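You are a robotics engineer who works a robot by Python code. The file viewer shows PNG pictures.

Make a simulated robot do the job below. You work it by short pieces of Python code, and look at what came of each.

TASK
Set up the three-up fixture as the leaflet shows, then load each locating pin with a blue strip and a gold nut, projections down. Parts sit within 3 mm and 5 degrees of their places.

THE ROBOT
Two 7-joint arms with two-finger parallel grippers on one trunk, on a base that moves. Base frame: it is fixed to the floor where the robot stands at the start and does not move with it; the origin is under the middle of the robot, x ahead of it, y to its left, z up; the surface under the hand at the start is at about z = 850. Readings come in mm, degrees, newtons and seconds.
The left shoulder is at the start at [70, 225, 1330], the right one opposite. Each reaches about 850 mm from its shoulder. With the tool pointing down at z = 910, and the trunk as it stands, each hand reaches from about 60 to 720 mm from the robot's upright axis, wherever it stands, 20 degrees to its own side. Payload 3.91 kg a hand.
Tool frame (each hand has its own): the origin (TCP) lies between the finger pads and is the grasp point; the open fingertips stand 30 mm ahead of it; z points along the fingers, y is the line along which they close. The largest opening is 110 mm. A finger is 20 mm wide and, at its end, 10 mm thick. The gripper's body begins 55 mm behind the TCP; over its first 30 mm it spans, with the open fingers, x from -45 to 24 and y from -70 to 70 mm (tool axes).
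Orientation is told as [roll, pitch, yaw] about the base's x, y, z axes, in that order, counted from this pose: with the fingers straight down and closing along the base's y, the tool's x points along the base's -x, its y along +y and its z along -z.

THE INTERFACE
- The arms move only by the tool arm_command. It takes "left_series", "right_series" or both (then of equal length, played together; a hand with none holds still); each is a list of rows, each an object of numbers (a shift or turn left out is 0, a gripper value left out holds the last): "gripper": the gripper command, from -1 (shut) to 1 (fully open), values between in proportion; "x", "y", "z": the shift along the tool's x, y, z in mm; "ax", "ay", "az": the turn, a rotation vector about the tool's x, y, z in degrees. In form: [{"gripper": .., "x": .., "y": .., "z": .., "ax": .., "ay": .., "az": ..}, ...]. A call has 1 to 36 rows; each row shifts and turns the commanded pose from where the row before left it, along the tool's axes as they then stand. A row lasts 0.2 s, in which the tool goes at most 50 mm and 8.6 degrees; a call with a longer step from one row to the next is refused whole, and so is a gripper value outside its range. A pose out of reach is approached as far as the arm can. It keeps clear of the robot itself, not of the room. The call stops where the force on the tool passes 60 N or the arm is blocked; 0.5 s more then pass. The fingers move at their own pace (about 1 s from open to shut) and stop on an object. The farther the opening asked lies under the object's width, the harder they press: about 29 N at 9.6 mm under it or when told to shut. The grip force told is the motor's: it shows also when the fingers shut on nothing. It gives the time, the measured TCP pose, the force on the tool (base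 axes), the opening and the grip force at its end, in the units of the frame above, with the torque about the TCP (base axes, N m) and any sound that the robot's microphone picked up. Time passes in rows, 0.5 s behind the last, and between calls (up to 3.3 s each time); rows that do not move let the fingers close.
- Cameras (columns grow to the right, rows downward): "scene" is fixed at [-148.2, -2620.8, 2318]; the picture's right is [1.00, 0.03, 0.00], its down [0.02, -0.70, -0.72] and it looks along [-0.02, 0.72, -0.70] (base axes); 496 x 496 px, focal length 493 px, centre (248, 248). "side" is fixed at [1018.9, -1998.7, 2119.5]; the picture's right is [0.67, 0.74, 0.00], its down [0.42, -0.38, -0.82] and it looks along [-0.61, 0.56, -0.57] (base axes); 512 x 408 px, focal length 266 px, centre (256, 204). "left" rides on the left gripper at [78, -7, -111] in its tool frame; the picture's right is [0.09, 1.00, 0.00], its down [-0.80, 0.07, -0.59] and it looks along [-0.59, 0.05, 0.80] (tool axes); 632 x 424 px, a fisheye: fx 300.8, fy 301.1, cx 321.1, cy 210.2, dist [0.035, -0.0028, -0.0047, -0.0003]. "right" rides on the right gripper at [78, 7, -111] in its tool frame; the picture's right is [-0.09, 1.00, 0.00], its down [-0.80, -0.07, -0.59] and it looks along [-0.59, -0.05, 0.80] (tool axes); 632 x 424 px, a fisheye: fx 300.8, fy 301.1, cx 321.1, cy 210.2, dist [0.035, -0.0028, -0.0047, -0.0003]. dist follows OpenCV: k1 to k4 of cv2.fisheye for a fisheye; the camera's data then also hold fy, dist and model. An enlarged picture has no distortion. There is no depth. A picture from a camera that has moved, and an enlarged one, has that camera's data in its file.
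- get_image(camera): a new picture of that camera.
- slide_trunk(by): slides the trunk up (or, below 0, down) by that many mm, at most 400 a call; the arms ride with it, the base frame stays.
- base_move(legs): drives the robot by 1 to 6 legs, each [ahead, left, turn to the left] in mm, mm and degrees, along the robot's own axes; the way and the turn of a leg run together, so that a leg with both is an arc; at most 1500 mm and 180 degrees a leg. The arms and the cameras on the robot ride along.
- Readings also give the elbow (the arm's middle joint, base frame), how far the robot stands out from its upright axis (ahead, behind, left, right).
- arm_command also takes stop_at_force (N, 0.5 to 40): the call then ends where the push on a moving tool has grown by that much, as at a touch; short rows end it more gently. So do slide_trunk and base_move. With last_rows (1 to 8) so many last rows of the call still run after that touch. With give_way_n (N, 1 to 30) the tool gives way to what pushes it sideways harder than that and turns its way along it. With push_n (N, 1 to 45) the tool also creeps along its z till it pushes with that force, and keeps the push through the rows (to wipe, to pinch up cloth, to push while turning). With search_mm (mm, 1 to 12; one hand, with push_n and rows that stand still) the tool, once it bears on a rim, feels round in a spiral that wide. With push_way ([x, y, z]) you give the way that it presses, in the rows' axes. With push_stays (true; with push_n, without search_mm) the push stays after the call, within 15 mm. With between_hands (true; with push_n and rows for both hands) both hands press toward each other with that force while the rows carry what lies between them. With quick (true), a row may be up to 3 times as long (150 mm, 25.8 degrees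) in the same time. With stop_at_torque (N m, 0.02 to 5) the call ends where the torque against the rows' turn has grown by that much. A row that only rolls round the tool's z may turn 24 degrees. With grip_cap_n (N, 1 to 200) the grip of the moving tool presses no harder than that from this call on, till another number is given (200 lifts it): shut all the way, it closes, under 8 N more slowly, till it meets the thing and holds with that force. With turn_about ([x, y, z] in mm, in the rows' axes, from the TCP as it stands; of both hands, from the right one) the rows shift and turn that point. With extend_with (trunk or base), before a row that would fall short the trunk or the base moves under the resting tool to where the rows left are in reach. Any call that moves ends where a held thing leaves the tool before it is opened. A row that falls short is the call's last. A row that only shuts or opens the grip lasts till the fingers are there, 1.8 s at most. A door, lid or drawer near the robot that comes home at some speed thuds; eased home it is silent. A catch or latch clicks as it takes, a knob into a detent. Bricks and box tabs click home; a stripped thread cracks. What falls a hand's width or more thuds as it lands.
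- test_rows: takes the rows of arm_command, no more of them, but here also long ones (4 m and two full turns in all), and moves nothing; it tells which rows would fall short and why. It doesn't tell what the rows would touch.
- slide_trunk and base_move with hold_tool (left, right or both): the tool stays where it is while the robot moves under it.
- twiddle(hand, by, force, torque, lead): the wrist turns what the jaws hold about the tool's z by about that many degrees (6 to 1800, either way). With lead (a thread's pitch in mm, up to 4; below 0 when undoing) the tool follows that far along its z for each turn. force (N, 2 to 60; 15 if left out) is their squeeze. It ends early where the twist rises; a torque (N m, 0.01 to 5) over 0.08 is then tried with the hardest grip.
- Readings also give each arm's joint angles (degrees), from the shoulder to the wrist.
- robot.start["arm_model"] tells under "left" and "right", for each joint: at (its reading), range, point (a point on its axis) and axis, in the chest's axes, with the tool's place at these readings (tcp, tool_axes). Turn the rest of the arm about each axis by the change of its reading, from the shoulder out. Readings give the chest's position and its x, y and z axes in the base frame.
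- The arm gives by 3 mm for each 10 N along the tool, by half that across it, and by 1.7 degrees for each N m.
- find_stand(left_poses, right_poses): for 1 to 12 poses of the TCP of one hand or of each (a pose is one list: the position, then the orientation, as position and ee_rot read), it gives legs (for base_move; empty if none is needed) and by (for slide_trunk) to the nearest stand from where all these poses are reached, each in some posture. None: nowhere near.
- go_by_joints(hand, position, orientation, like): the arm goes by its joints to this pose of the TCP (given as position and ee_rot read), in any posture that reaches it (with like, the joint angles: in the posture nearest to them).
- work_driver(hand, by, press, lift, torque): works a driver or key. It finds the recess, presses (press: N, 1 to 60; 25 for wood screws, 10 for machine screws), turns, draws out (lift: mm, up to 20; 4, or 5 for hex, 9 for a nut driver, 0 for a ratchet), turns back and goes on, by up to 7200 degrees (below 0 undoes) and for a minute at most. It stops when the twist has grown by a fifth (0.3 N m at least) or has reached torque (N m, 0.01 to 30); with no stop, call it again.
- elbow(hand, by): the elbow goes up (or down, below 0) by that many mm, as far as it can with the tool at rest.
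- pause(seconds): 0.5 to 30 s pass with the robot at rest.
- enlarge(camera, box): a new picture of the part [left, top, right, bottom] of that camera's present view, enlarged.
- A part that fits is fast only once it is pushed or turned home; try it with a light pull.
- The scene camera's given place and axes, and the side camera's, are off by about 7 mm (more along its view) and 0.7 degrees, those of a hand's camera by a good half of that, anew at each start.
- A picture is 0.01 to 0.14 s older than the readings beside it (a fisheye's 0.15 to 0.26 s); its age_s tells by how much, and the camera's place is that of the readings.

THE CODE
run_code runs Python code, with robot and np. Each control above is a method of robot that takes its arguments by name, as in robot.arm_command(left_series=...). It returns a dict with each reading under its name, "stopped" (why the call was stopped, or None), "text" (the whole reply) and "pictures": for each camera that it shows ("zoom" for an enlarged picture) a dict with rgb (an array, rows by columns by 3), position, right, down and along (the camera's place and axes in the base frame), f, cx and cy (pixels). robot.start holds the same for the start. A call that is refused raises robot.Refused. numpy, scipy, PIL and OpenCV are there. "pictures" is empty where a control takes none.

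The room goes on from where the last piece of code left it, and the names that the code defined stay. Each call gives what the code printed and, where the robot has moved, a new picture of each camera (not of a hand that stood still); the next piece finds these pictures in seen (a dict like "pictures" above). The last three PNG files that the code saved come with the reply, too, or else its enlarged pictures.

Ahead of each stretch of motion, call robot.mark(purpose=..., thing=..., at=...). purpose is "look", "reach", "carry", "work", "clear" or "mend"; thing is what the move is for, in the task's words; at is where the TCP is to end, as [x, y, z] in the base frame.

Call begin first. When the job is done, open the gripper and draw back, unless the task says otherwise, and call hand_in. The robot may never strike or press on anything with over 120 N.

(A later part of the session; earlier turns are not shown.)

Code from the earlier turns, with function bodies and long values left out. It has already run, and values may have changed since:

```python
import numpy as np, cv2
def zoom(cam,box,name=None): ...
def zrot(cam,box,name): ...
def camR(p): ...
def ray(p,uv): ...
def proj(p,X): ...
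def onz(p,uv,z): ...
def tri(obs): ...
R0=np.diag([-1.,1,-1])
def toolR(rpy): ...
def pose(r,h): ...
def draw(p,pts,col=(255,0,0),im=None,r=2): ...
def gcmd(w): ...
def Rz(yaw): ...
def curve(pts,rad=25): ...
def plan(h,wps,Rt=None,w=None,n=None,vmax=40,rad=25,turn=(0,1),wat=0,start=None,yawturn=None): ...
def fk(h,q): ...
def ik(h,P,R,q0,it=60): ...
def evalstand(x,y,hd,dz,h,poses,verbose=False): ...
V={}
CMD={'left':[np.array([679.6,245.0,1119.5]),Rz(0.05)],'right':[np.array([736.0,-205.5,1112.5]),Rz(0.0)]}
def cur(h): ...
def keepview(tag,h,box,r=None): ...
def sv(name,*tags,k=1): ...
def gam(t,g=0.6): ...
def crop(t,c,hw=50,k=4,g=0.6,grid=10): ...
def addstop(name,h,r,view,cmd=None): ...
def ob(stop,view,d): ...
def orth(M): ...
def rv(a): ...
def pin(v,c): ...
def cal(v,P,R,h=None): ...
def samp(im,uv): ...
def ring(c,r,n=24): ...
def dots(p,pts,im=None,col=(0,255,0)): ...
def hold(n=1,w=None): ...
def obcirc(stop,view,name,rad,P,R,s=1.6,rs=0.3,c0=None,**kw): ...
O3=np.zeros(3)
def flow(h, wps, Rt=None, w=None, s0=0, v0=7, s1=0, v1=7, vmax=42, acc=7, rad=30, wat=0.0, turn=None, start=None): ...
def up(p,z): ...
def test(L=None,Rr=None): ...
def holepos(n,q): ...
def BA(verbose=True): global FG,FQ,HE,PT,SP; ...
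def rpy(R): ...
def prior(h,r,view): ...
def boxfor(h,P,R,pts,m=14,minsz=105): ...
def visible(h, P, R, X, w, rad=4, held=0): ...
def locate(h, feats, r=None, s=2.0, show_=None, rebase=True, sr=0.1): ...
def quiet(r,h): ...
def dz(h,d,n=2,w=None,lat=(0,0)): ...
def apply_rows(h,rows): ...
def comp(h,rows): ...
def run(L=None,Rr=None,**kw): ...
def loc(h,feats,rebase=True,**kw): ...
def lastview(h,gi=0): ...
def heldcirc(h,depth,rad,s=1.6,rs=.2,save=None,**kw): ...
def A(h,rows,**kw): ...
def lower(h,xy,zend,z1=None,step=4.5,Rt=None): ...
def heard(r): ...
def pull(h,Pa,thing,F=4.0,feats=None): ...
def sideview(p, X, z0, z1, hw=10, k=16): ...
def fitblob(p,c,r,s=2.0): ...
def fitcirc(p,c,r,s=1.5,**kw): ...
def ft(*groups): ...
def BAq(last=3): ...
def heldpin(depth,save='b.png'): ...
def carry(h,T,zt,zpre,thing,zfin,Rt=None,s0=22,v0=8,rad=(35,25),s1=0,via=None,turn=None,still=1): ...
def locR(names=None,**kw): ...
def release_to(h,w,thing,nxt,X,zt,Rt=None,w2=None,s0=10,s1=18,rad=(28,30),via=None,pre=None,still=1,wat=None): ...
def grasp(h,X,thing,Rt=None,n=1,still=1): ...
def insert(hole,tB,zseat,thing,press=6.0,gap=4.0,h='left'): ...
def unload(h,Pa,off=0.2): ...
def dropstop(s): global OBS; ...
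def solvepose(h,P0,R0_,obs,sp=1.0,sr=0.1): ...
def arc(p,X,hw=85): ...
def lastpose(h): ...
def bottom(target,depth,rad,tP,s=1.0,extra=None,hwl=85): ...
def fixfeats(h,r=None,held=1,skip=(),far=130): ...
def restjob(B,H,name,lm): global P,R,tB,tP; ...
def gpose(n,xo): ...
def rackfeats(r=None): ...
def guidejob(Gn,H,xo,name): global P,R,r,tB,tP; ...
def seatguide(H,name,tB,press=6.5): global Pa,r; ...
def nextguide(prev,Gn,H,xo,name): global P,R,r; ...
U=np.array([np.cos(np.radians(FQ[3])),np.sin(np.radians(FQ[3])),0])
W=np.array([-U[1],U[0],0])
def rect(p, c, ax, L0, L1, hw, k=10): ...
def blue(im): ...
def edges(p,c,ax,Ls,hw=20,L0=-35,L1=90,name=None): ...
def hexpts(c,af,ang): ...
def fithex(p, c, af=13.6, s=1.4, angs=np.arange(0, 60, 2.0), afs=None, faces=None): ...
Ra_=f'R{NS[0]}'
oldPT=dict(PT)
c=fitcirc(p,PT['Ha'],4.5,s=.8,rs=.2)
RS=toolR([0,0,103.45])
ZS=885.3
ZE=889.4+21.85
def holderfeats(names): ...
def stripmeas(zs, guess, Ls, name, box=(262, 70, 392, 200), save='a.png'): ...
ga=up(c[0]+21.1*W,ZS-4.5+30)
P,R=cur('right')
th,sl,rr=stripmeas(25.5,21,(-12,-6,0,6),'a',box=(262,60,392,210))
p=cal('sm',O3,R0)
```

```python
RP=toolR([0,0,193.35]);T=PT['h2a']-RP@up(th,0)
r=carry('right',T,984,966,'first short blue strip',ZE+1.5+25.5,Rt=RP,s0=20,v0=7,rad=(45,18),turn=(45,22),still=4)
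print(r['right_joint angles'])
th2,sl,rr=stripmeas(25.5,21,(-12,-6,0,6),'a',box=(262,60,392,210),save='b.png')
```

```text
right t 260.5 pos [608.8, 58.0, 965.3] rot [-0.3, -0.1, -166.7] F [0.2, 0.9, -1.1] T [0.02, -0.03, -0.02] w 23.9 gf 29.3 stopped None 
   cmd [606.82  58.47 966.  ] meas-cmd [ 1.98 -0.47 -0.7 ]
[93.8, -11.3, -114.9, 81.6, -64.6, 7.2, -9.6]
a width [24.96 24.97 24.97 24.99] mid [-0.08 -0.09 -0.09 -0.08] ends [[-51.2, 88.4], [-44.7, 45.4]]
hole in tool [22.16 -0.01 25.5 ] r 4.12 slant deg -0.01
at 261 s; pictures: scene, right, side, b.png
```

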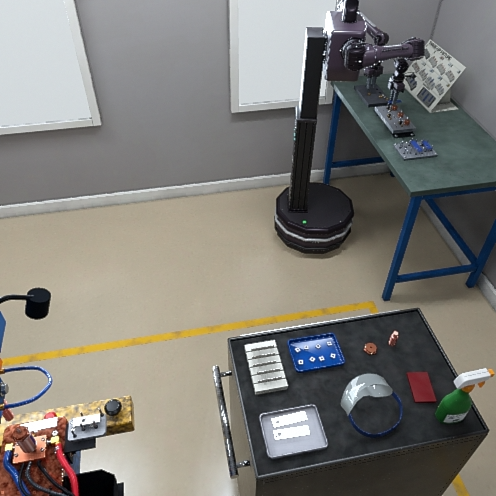

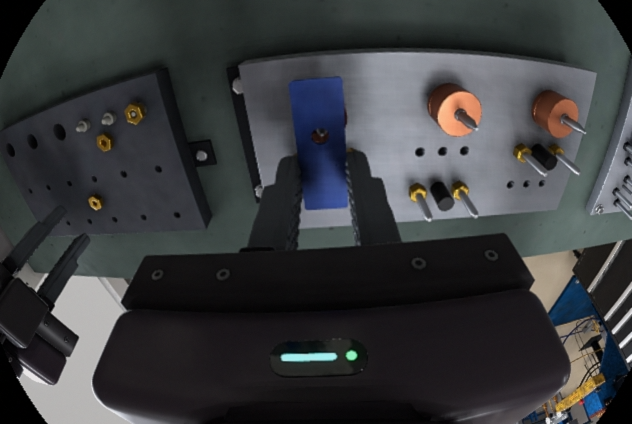

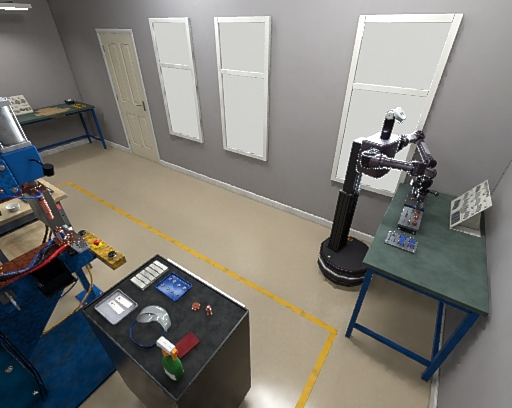

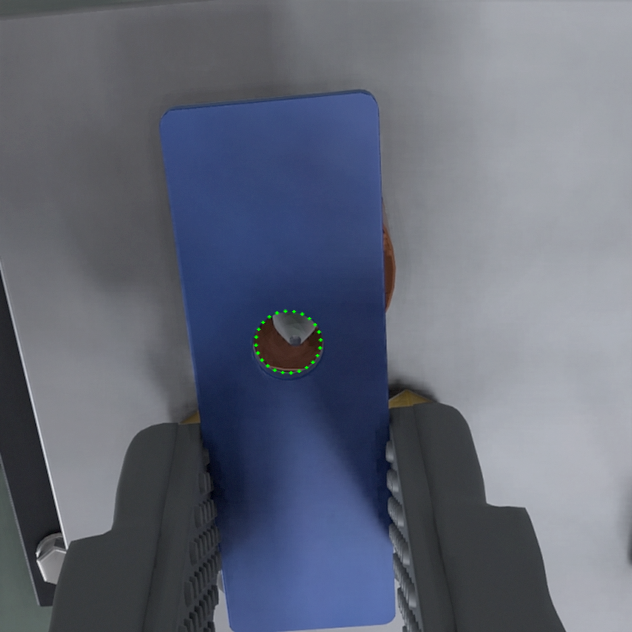

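```python
def fr(*groups): return [[(n,PT[n],3.8) for n in g.split()] for g in groups]
for s_ in range(3): PT[f'el{s_}']=up(PT[f'h{s_}a'],ZE);PT[f'tip{s_}']=up(PT[f'h{s_}a'],ZE+24.1)
P,R=loc('right',fr('h1b0 h1b1 h1b2','h0c0 h0c1 h0c2')+[[('',PT['el1'],14.55)]],s=2.6,show_='a.png')
p=cal('sm',P,R);tip=onz(p,(295,342),PT['tip2'][2]);print('pin tip seen',tip,'model',PT['tip2'],'hole at',P+R@th)
```

```text
R88 true [608.28  59.2  966.06] rpy [  -0.33   -0.1  -166.62] true-cmd [1.46 0.73 0.06] true-read [-0.77  0.24 -0.2 ] res px [0.1 0.2 0.  0.3 0.3 0.2 0.8]
pin tip seen [627.79  63.24 935.35] model [627.87  63.41 935.35] hole at [629.26  64.29 940.52]
at 261 s; pictures: a.png
```

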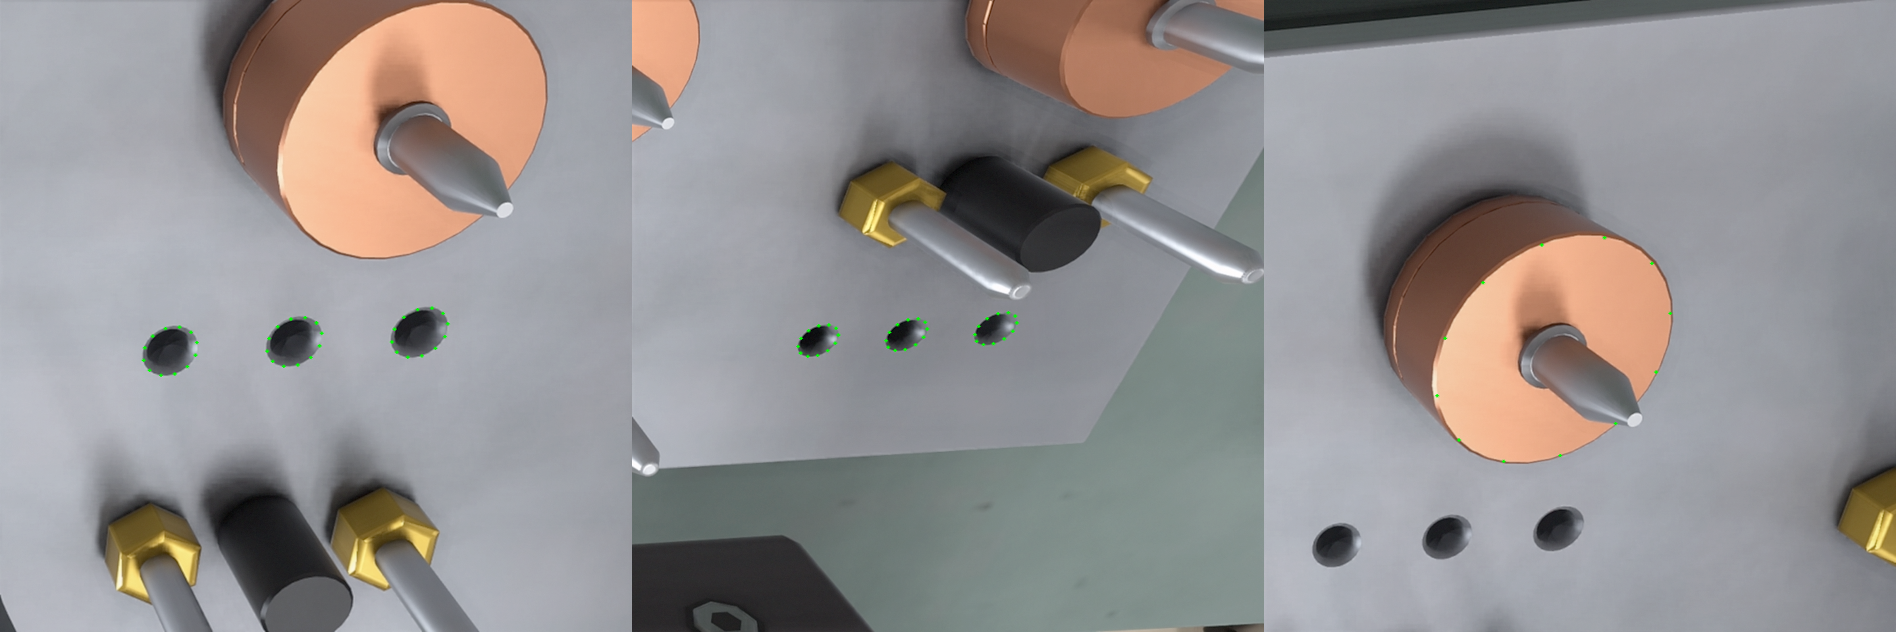

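```python
tg=up(PT['h2a'],0)-up(R@th,0)
robot.mark(purpose='carry',thing='first short blue strip',at=list(up(tg,ZE+27)))
r=A('right',lower('right',tg+0.2*up(P-tg,0),942.5,z1=963,step=4.2)+hold(3),stop_at_force=3.5)
P,R=loc('right',fr('h1b0 h1b1 h1b2')+[[('',PT['el1'],14.55)]],s=2.0)
print('hole minus pin',P+R@th-PT['el2'])
keepview('sm','right',(262,60,392,210));sv('a.png',dots(cal('sm',P,R),np.r_[ring(PT['tip2'],.8,8),ring(P+R@th,4.5)]))
```

```text
right t 262.7 pos [606.3, 57.9, 942.6] rot [-0.3, -0.1, -166.8] F [0.0, 0.2, -0.3] T [0.0, 0.05, 0.03] w 23.9 gf 28.3 stopped None 
   cmd [607.18  58.5  942.5 ] meas-cmd [-0.88 -0.6   0.1 ]
R89 true [606.1   57.91 942.73] rpy [  -0.29   -0.09 -166.7 ] true-cmd [-1.08 -0.59  0.23] true-read [-0.36  0.03 -0.57] res px [0.3 0.3 0.2 0.8]
hole minus pin [-0.79 -0.46  5.95]
at 263 s; pictures: scene, right, side, a.png
```

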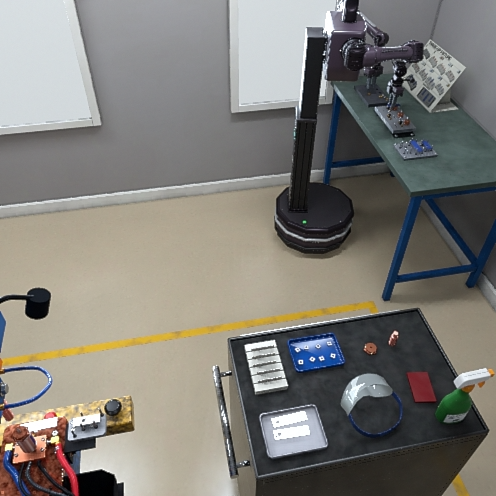

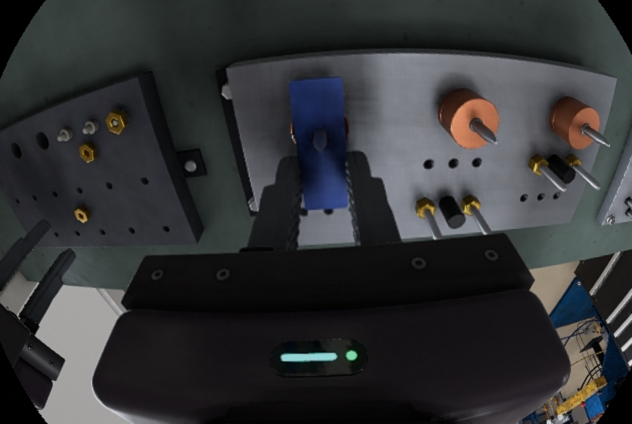

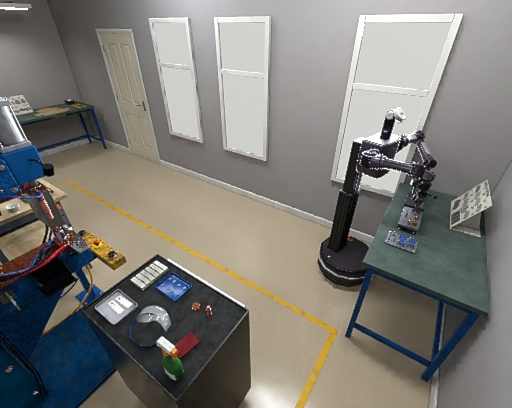

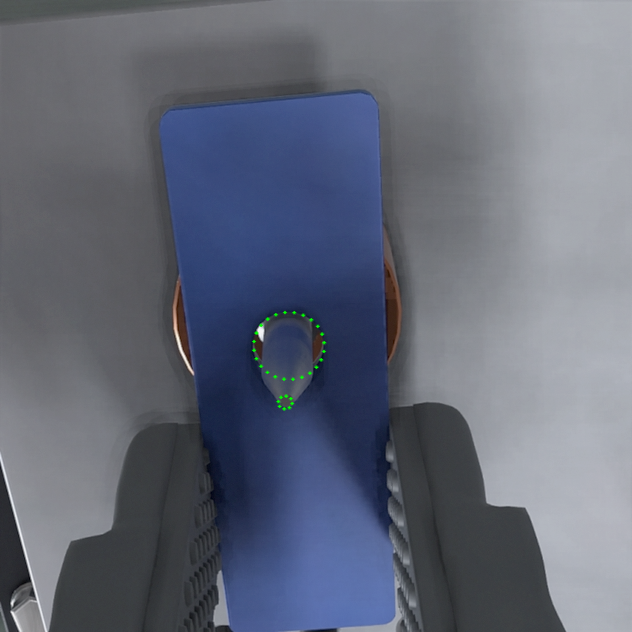

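```python
tg=up(PT['h2a'],0)-up(R@th,0)
r=A('right',lower('right',tg,936.8,z1=941.6,step=1.8)+hold(2),stop_at_force=6)
P,R=loc('right',fr('h1b0 h1b1 h1b2')+[[('',PT['el1'],14.55)]],s=2.0,rebase=False)
print('hole minus pin',P+R@th-PT['el2'])
keepview('sm','right',(282,95,362,175));sv('a.png',gam('sm'))
```

```text
right t 264.3 pos [606.7, 56.7, 939.0] rot [0.2, -0.2, -166.6] F [-1.2, 0.1, 5.0] T [0.0, -0.05, 0.03] w 23.9 gf 28.9 stopped None 
   cmd [606.89  58.37 936.8 ] meas-cmd [-0.19 -1.67  2.2 ]
R90 true [606.79  57.67 938.82] rpy [   0.17   -0.14 -166.6 ] true-cmd [-0.1  -0.7   2.02] true-read [-0.05  0.38 -0.78] res px [0.5 0.1 0.5 0.6]
hole minus pin [-0.08 -0.86  2.02]
at 264 s; pictures: scene, right, side, a.png
```

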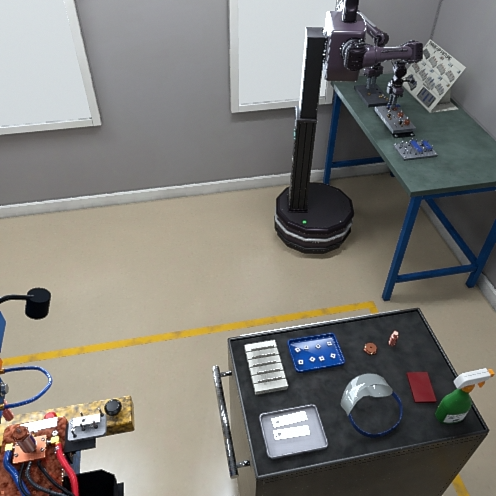

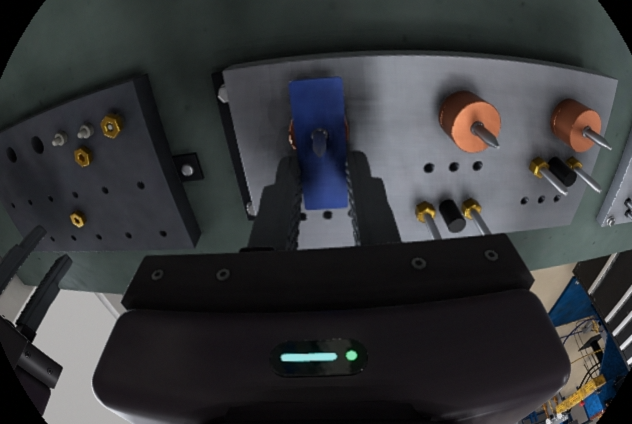

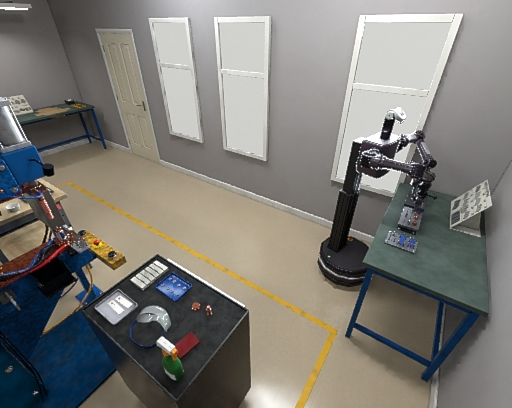

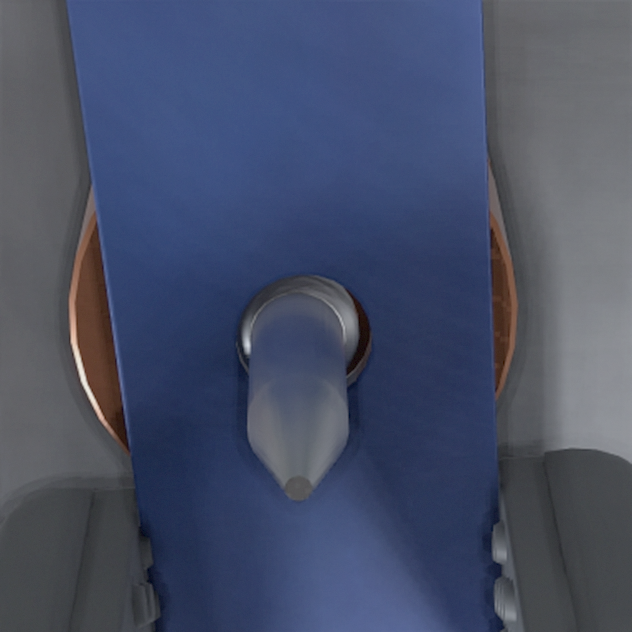

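```python
def strip_release(prev,nxt,X,Pa,w,w2):
    robot.mark(purpose='clear',thing=prev,at=list(up(Pa,975)))
    A('right',plan('right',[up(cur('right')[0],Pa[2]-0.2)],n=1)+hold(1)+hold(1,w));P=cur('right')[0]
    q=P+2.5*U
    rows=flow('right',[up(q,P[2]+8),up(q,984),up(X,984),X],RS,s0=30,v0=10,rad=[4,14,32],w=w2,wat=50,turn=(42,25));test(Rr=rows)
    robot.mark(purpose='reach',thing=nxt,at=list(up(X,910.8)));return A('right',rows+hold(4))
gc=up(PT['Hc']+21.1*W,934)
r=strip_release('first short blue strip','second short blue strip',gc,P,34,37)
def locholder(groups,**kw): return loc('right',[[(n,PT[n],1.7 if n[0]=='T' else 4.5) for n in g.split()] for g in groups],**kw)
P,R=locholder(['Tc0 Tc3 Hc','Tc4 Tc2','Tb0 Hb'],s=2.6,show_='a.png',rebase=False)
th,sl,rr=stripmeas(P[2]-ZS,21,(-12,-6,0,6,20),'c',box=(262,50,392,200),save='b.png')
keepview('t','right',[400,150,632,260]);sv('c.png',gam('t'))
```

```text
right t 265.5 pos [607.1, 56.4, 938.5] rot [0.1, -0.2, -166.6] F [0.6, 0.9, 0.2] T [0.01, 0.01, 0.0] w 34.1 gf 0.1 stopped None 
   cmd [606.89  58.37 938.62] meas-cmd [ 0.21 -1.97 -0.12]
right t 271.0 pos [733.8, -293.8, 934.5] rot [-0.2, -0.2, 103.4] F [-0.4, 0.5, 0.4] T [0.03, -0.02, 0.0] w 37.0 gf 0.1 stopped None 
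   cmd [ 733.26 -293.69  934.  ] meas-cmd [ 0.54 -0.11  0.5 ]
R91 true [ 734.82 -293.05  934.31] rpy [ -0.13  -0.14 103.33] true-cmd [1.56 0.65 0.31] true-read [ 1.33  1.11 -0.62] res px [6.  8.2 7.1 7.9 6.5 1.  6.5]
c width [25.12 25.13 25.12 25.12 25.27] mid [-0.14 -0.16 -0.17 -0.19 -0.26] ends [[115.4, 44.7], [-80.9, 44.8]]
hole in tool [21.54  1.09 49.01] r 4.5 slant deg -0.22
at 271 s; pictures: scene, right, side, a.png, b.png, c.png
```

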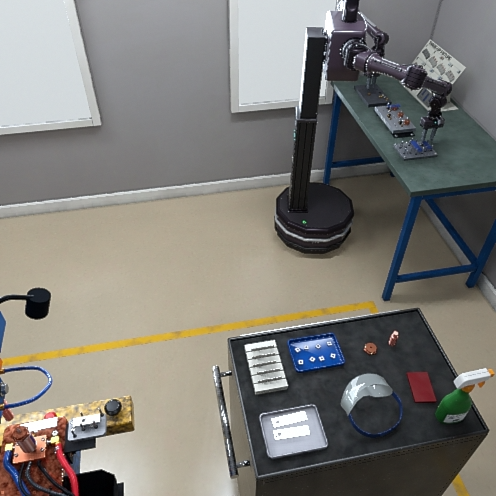

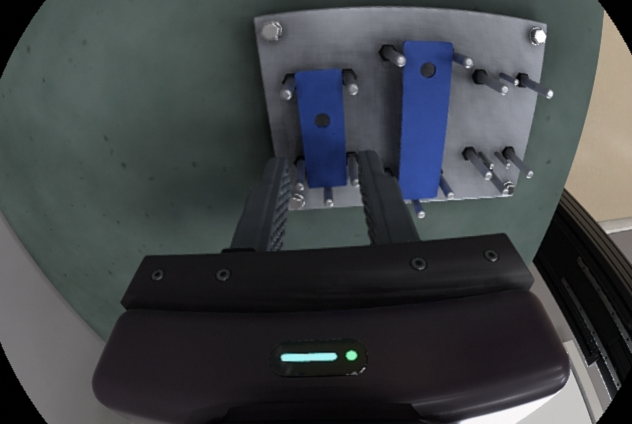

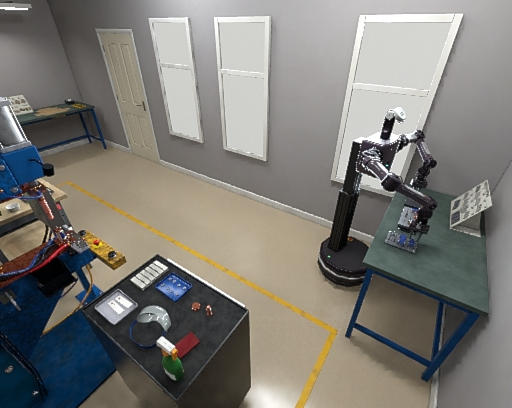

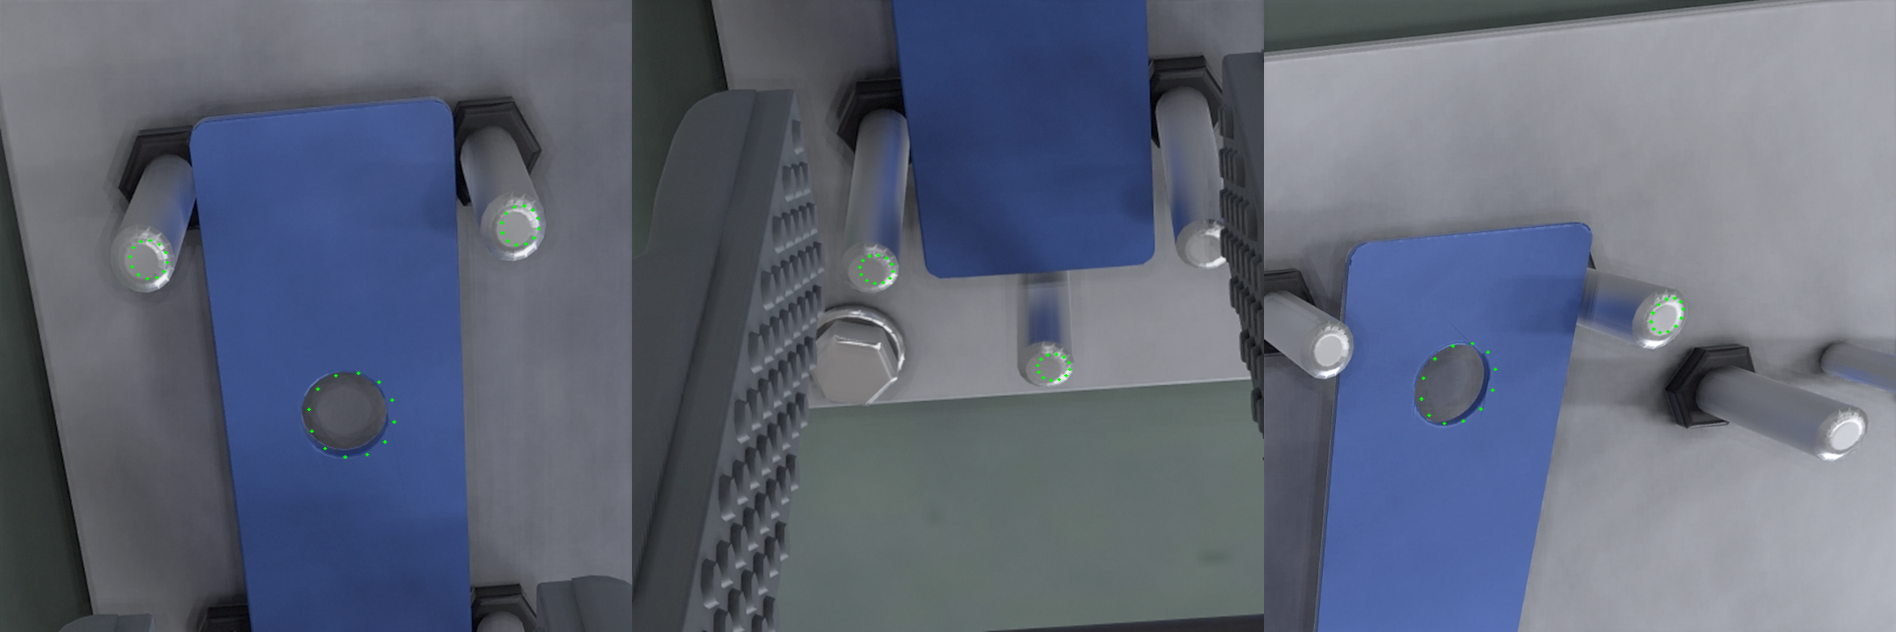

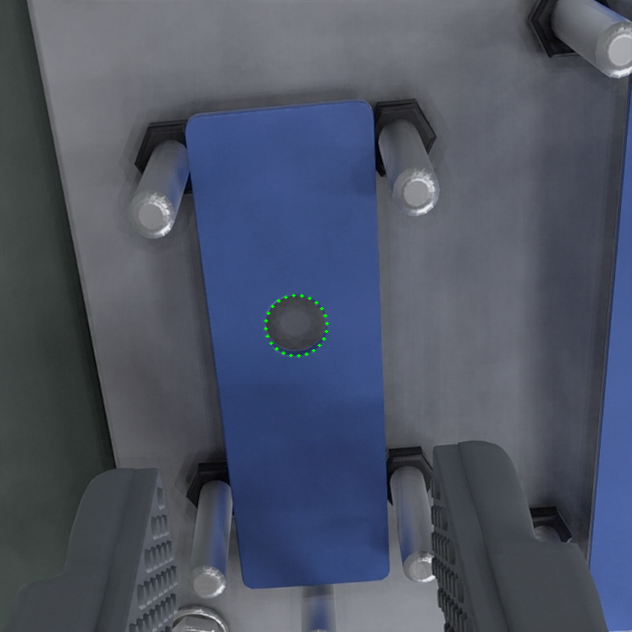

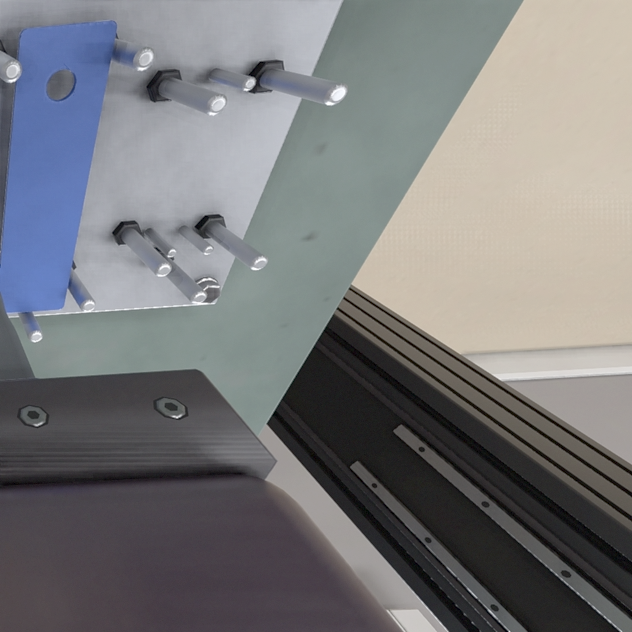

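```python
dropstop('R91')
def stripgrab(th,s,name,Ls,box,wexp,k=0.5):
    global r
    P,R=cur('right');d=R@np.array([th[0]-s,th[1],0]);X=up(P+k*d,P[2]-(th[2]-25.5))
    robot.mark(purpose='reach',thing=name,at=list(X))
    r=A('right',lower('right',X,X[2],z1=P[2]-4,step=4.5)+hold(2),stop_at_force=4);assert not r['stopped']
    t,sl,rr=stripmeas(25.5,s,Ls,name,box=box);P,R=cur('right');assert abs(t[0]-s)<2.5 and abs(t[1])<3
    r=grasp('right',P+0.7*(R@np.array([t[0]-s,t[1],0])),name,n=1,still=2)
    t,sl,rr=stripmeas(25.5,s,Ls,name,box=box);assert abs(r['right_gripper_width']-wexp)<1;return t,sl
th,sl=stripgrab(th,21.1,'second short blue strip',(-12,-6,0,6),(262,60,392,210),23.9)
```

```text
right t 273.0 pos [732.9, -292.4, 910.7] rot [-0.2, -0.2, 103.4] F [0.2, 0.5, 0.4] T [-0.01, -0.05, -0.03] w 37.0 gf 0.1 stopped None 
   cmd [ 732.78 -294.03  910.49] meas-cmd [0.12 1.63 0.21]
second short blue strip width [25.25 25.26 25.27 25.24] mid [-0.1  -0.12 -0.14 -0.13] ends [[7.1, -63.8], [-48.5, 45.0]]
hole in tool [21.49  0.13 25.5 ] r 4.52 slant deg -0.11
right t 274.3 pos [733.1, -292.7, 911.1] rot [-0.1, -0.2, 103.4] F [-0.3, -0.3, 0.2] T [-0.02, 0.01, -0.01] w 23.8 gf 29.3 stopped None 
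   cmd [ 732.75 -294.32  910.49] meas-cmd [0.35 1.62 0.61]
second short blue strip width [25.17 25.17 25.18 25.16] mid [ 0.   -0.04 -0.08 -0.09] ends [[9.2, 1035.3], [-49.4, 45.5]]
hole in tool [21.9  -0.01 25.5 ] r 4.08 slant deg -0.3
at 274 s; pictures: scene, right, side, a.png
```

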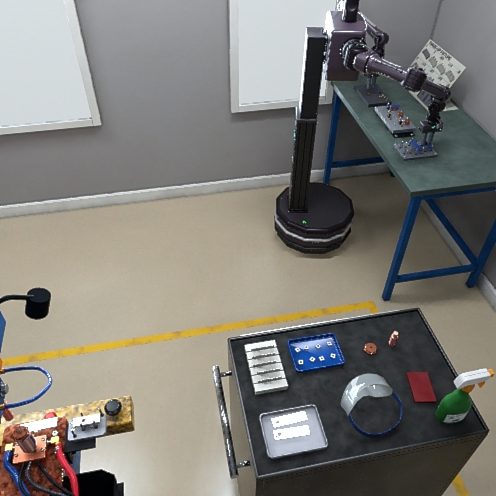

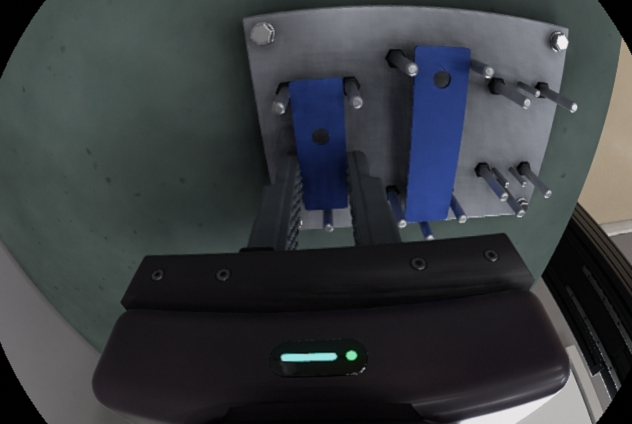

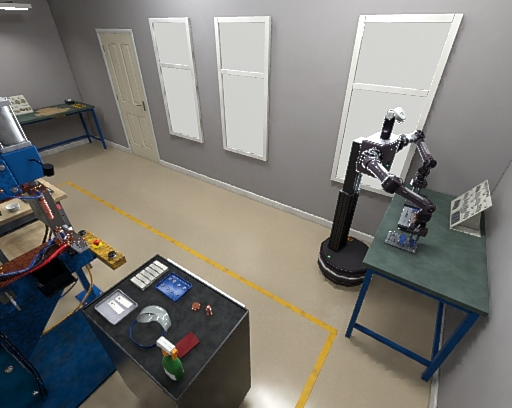

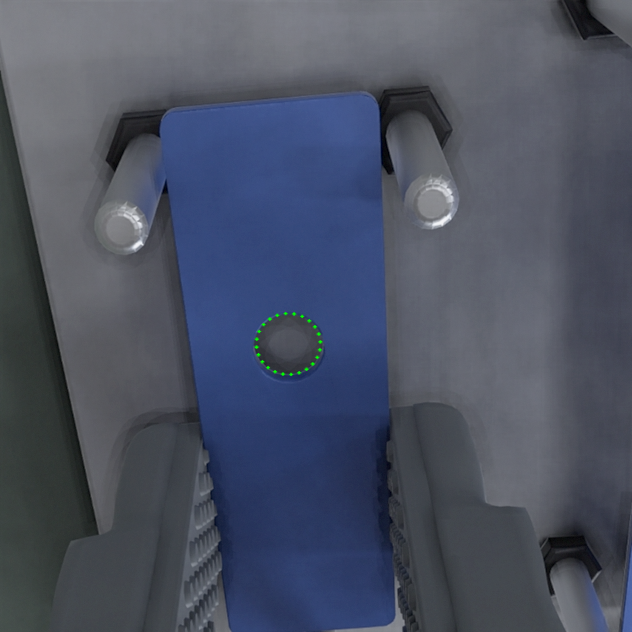

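```python
th=np.array([21.45,0.02,25.5]);CMD['right'][0]=CMD['right'][0]+[0.3,0.8,0]
T=PT['h0a']-RP@up(th,0)
r=carry('right',T,982,966,'second short blue strip',ZE+27.5,Rt=RP,s0=20,v0=7,rad=(45,16),turn=(30,18),still=4)
lm0=fr('h1b0 h1b1 h1b2','h2c0 h2c1 h2c2')+[[('',PT['el1'],14.55)]]
P,R=loc('right',lm0,s=2.6,show_='a.png',rebase=False)
print('hole minus pin',P+R@th-PT['el0'])
keepview('sm','right',(262,60,392,210));keepview('t','right',[70,70,180,215]);sv('b.png',dots(cal('sm',P,R),np.r_[ring(PT['tip0'],.8,8),ring(P+R@th,4.5)]),gam('t'))
```

```text
right t 279.2 pos [643.8, -108.4, 965.8] rot [0.1, 0.1, -166.7] F [-0.5, 0.0, 0.3] T [0.02, 0.01, -0.03] w 23.8 gf 29.1 stopped None 
   cmd [ 646.23 -106.89  966.  ] meas-cmd [-2.43 -1.51 -0.2 ]
R92 true [ 645.41 -108.39  965.51] rpy [   0.1     0.09 -166.64] true-cmd [-0.82 -1.5  -0.49] true-read [ 0.9   0.18 -0.9 ] res px [0.9 0.5 0.5 0.3 0.2 0.3 1.2]
hole minus pin [-0.77 -1.53 28.79]
at 279 s; pictures: scene, right, side, a.png, b.png
```

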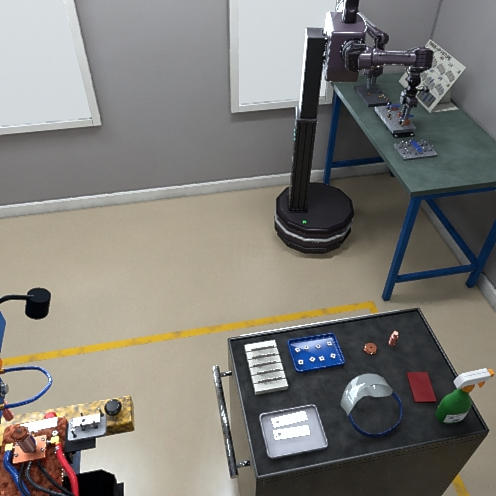

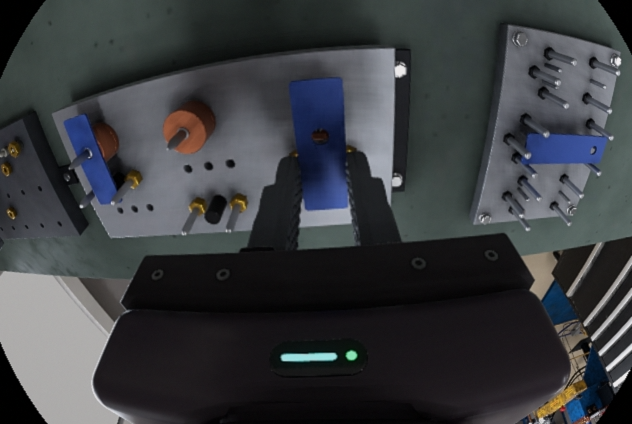

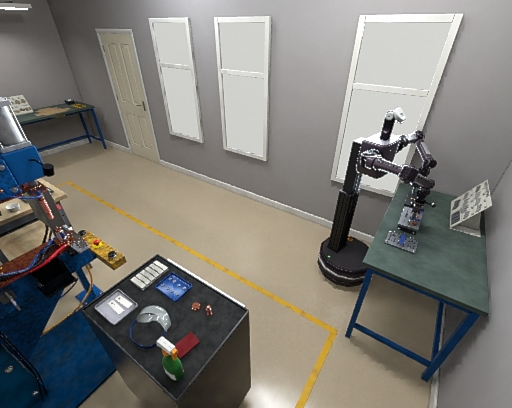

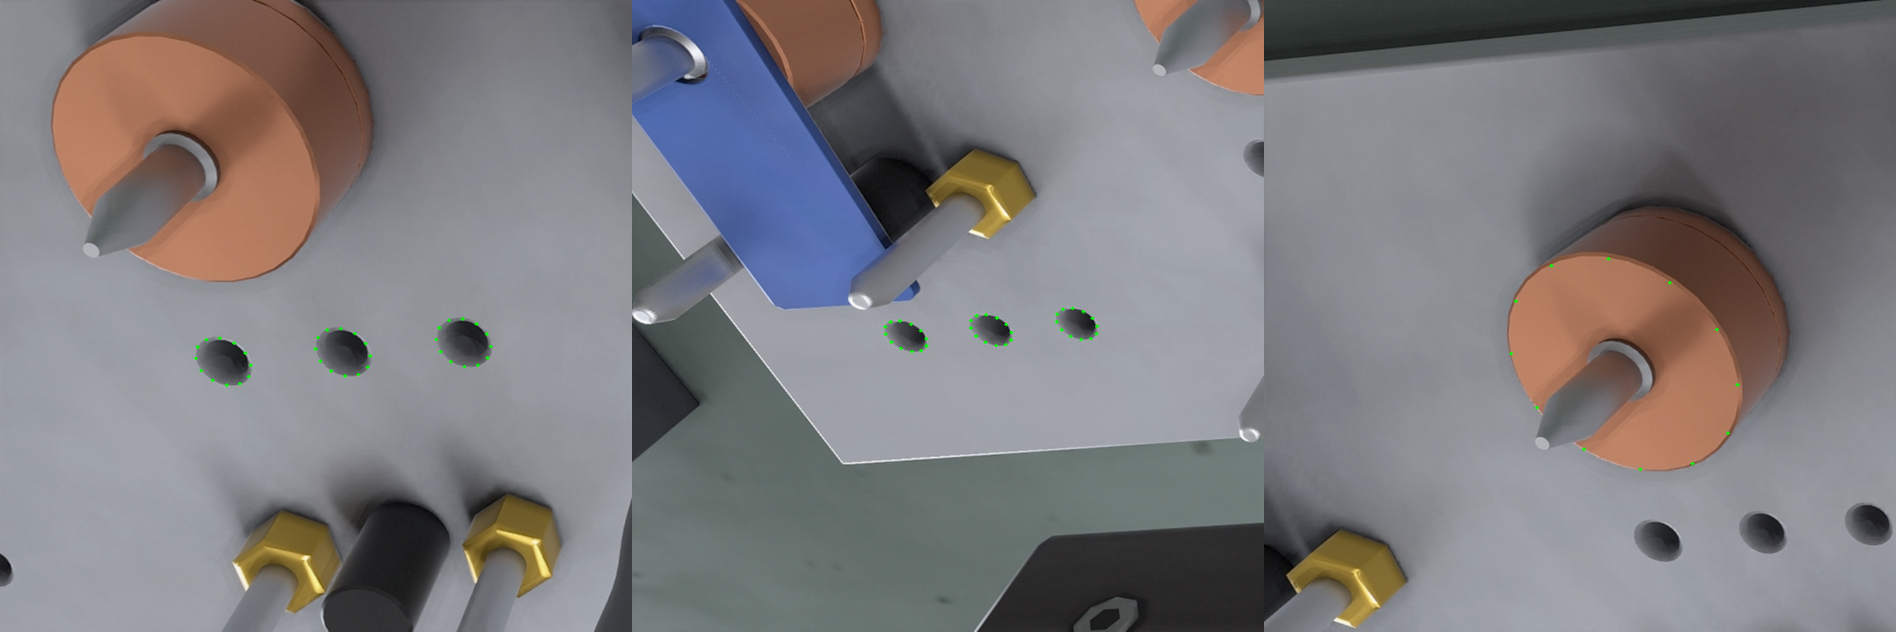

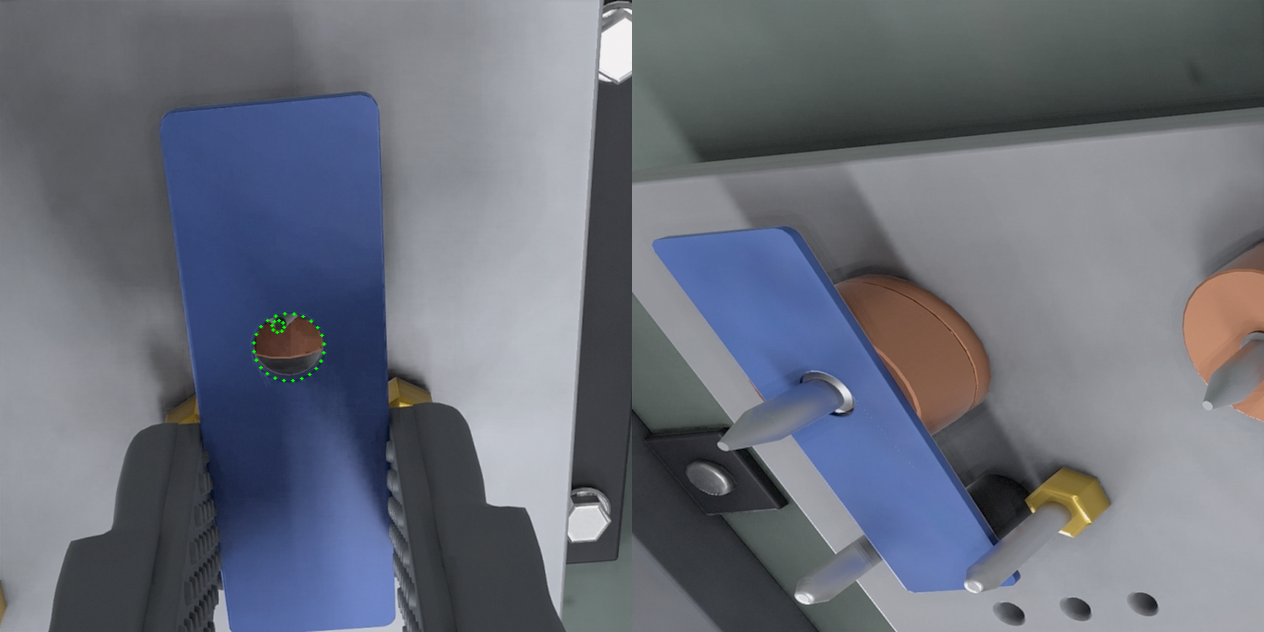

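```python
def stripset(s_,th,name,lm,P,R,k=0.7,zmid=942.5):
    global r
    e=up(PT[f'el{s_}']-(P+R@th),0);C=cur('right')[0];dzc=C[2]-P[2]
    robot.mark(purpose='carry',thing=name,at=list(up(P+e,ZE+27.5)))
    r=A('right',lower('right',C+k*e,zmid+0.5*dzc,z1=C[2]-2.5,step=4.2)+hold(3),stop_at_force=3.5)
    P,R=loc('right',lm,s=2.0);e=PT[f'el{s_}']-(P+R@th);print('pin minus hole',e)
    if r['stopped']: return P,R,False
    r=A('right',lower('right',P+up(e,0),P[2]+e[2]+2.0-2.0,z1=P[2]-0.9,step=1.8)+hold(2),stop_at_force=7)
    P,R=loc('right',lm,s=2.0,rebase=False);print('hole minus pin',P+R@th-PT[f'el{s_}'])
    keepview('sm','right',(282,85,362,175));sv('a.png',gam('sm'));return P,R,True
P,R,ok=stripset(0,th,'second short blue strip',lm0,P,R)
```

```text
right t 281.4 pos [646.5, -106.6, 942.2] rot [0.1, 0.1, -166.7] F [0.4, 0.6, 0.2] T [0.0, 0.0, 0.02] w 23.8 gf 29.8 stopped None 
   cmd [ 646.77 -105.82  942.75] meas-cmd [-0.27 -0.78 -0.55]
R93 true [ 646.65 -105.74  942.32] rpy [   0.07    0.08 -166.65] true-cmd [-0.11  0.08 -0.43] true-read [0.12 0.66 0.02] res px [0.7 0.5 0.3 0.3 0.3 0.3 1. ]
pin minus hole [-0.47 -1.13 -5.6 ]
right t 283.0 pos [645.0, -108.0, 938.0] rot [0.2, 0.1, -166.7] F [-0.8, -0.2, 4.8] T [-0.03, -0.02, -0.03] w 23.8 gf 28.8 stopped None 
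   cmd [ 646.18 -106.87  936.72] meas-cmd [-1.18 -1.13  1.28]
R94 true [ 645.85 -107.23  938.71] rpy [   0.17    0.11 -166.68] true-cmd [-0.33 -0.36  2.  ] true-read [ 0.7   0.7  -0.83] res px [0.9 0.4 0.3 0.1 0.2 0.2 0.9]
hole minus pin [-0.31 -0.41  2.  ]
at 283 s; pictures: scene, right, side, a.png
```

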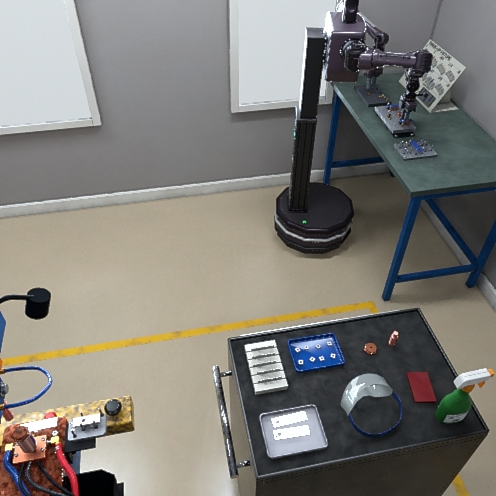

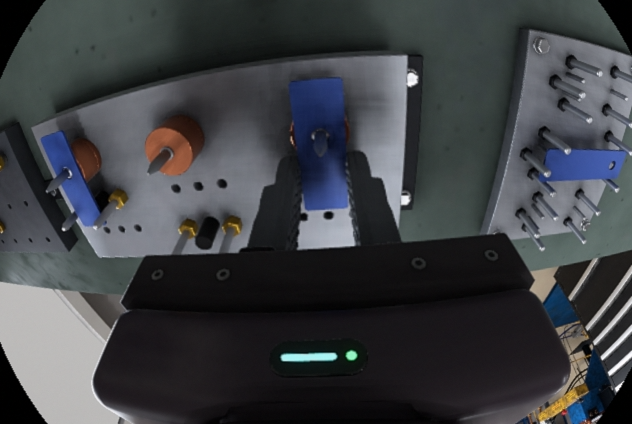

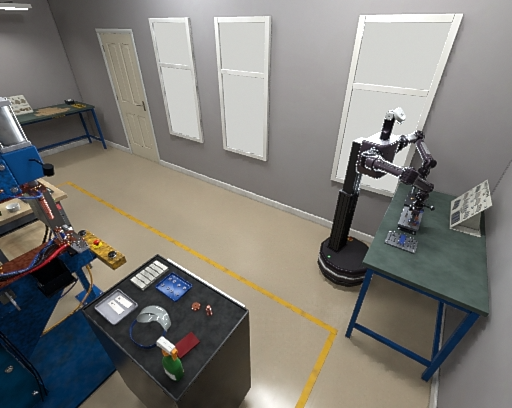

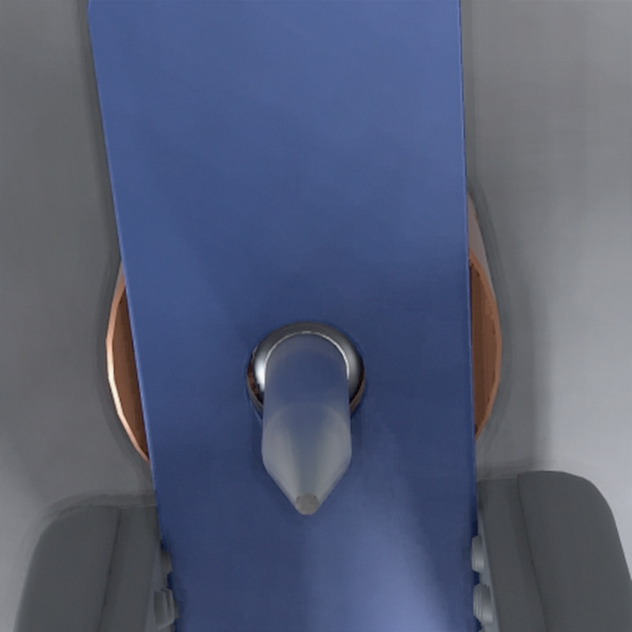

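```python
gb=up(PT['Hb']+36*W,934)
r=strip_release('second short blue strip','long blue strip',gb,P,34,40)
th,sl,rr=stripmeas(48.7,36,(-8,8,16,24,40,55),'b',box=(252,40,402,210),save='b.png')
```

```text
right t 284.1 pos [645.9, -107.7, 937.7] rot [0.2, 0.0, -166.7] F [0.8, -0.4, -0.1] T [-0.01, -0.01, 0.01] w 33.8 gf 0.0 stopped None 
   cmd [ 646.18 -106.87  938.51] meas-cmd [-0.28 -0.83 -0.81]
right t 289.2 pos [677.1, -320.3, 934.7] rot [0.2, -0.1, 103.3] F [0.1, -0.1, -0.7] T [0.03, 0.01, -0.03] w 40.0 gf 0.0 stopped None 
   cmd [ 677.76 -319.35  934.  ] meas-cmd [-0.66 -0.95  0.7 ]
b width [29.88 28.11 28.15 28.14 28.07 28.19] mid [-0.75 -0.25 -0.28 -0.28 -0.33 -0.38] ends [[-16.3, 145.9], [-16.2, 117.5]]
hole in tool [36.23 -0.53 48.7 ] r 4.5 slant deg 0.22
at 289 s; pictures: scene, right, side, b.png
```

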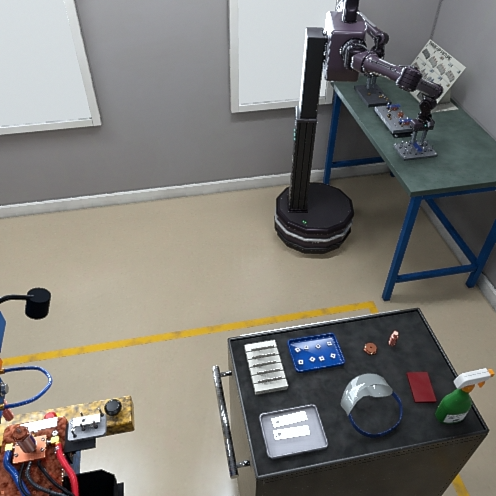

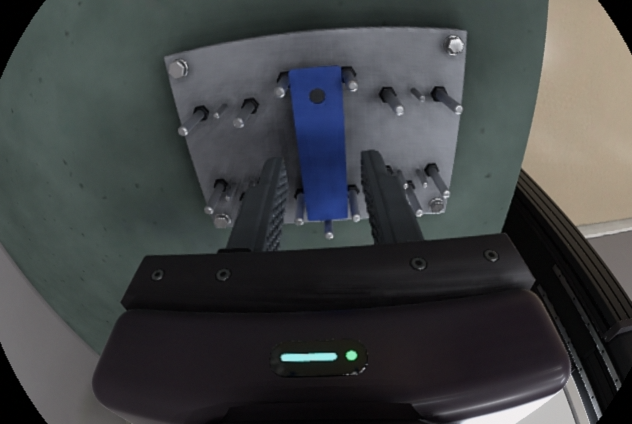

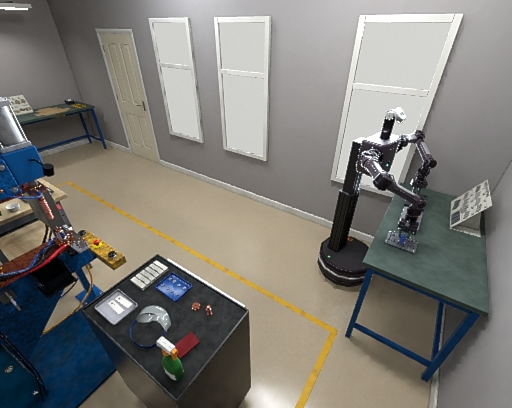

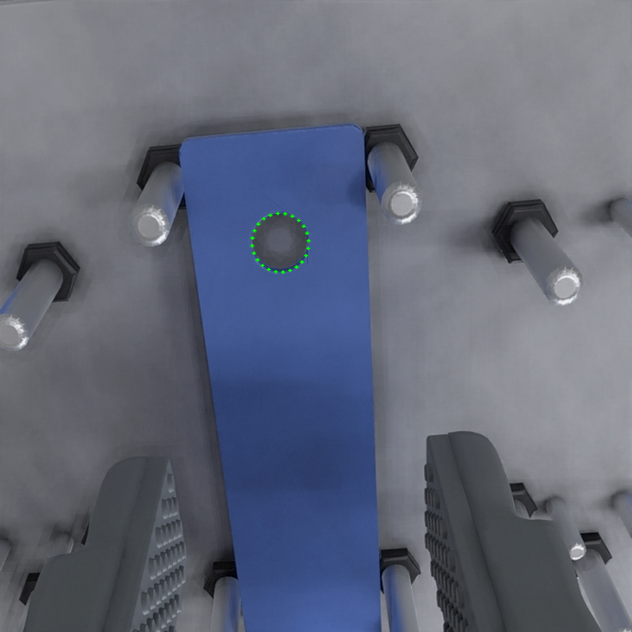

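```python
th,sl=stripgrab(th,36,'long blue strip',(2,8,14,20),(257,50,397,200),26.9,k=0.3)
p=cal('sm',O3,R0);c=fitcirc(p,R0@th,4.5,s=.6,rs=0,fixr=True,a0=100,a1=260);th=R0.T@c[0];print(th,c[2]);held0=V['sm']
T=PT['h1a']-RP@up(th,0)
r=carry('right',T,984,966,'long blue strip',ZE+27.5,Rt=RP,s0=20,v0=7,rad=(45,18),turn=(35,22),still=5)
lm1=fr('h0c0 h0c1 h0c2','h2c0 h2c1 h2c2')
P,R=loc('right',lm1,s=2.6,show_='c.png',rebase=False)
print('hole minus pin',P+R@th-PT['el1'])
t2,sl,rr=stripmeas(25.5,36,(2,8,14,20),'b',box=(257,50,397,200))
sv('a.png',dots(cal('sm',P,R),np.r_[ring(PT['tip1'],.8,8),ring(P+R@th,4.5)]),gam(held0['rgb'],.7))
```

```text
right t 291.5 pos [678.7, -320.4, 911.9] rot [0.2, -0.1, 103.3] F [-0.1, -0.6, -0.9] T [0.02, 0.0, 0.0] w 40.0 gf 0.0 stopped None 
   cmd [ 677.94 -319.38  910.8 ] meas-cmd [ 0.76 -1.02  1.1 ]
long blue strip width [28.13 28.17 28.21 28.18] mid [-0.2  -0.23 -0.24 -0.25] ends [[-16.3, -295.8], [-16.3, 1263.4]]
hole in tool [35.19  1.06 25.5 ] r 4.52 slant deg -0.15
right t 292.8 pos [677.0, -320.1, 911.1] rot [0.3, -0.1, 103.3] F [0.5, -0.5, 1.5] T [-0.02, 0.02, -0.01] w 26.6 gf 29.3 stopped None 
   cmd [ 677.08 -319.    910.8 ] meas-cmd [-0.08 -1.1   0.3 ]
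long blue strip width [27.95 28.04 28.03 27.97] mid [-0.18 -0.2  -0.21 -0.22] ends [[-16.2, 1219.9], [-16.2, -690.1]]
hole in tool [35.51  0.05 25.5 ] r 4.51 slant deg -0.1
[35.5   0.04 25.5 ] 0.026527701013494
right t 298.1 pos [612.5, -28.9, 966.7] rot [-0.1, 0.0, -166.6] F [-0.2, 0.3, -0.2] T [0.03, 0.03, -0.02] w 26.6 gf 29.4 stopped None 
   cmd [612.93 -27.43 966.  ] meas-cmd [-0.43 -1.47  0.7 ]
R95 true [612.84 -28.75 965.5 ] rpy [  -0.06   -0.07 -166.65] true-cmd [-0.09 -1.32 -0.5 ] true-read [-0.06  0.47 -1.31] res px [0.3 0.2 0.5 0.3 0.3 0.3]
hole minus pin [-0.13 -1.3  28.7 ]
b width [27.78 27.75 27.9  27.7 ] mid [-0.07 -0.08 -0.04 -0.09] ends [[-15.7, 958.2], [-15.7, 2817.9]]
hole in tool [35.96 -0.05 25.5 ] r 4.17 slant deg -0.03
at 298 s; pictures: scene, right, side, c.png, a.png
```

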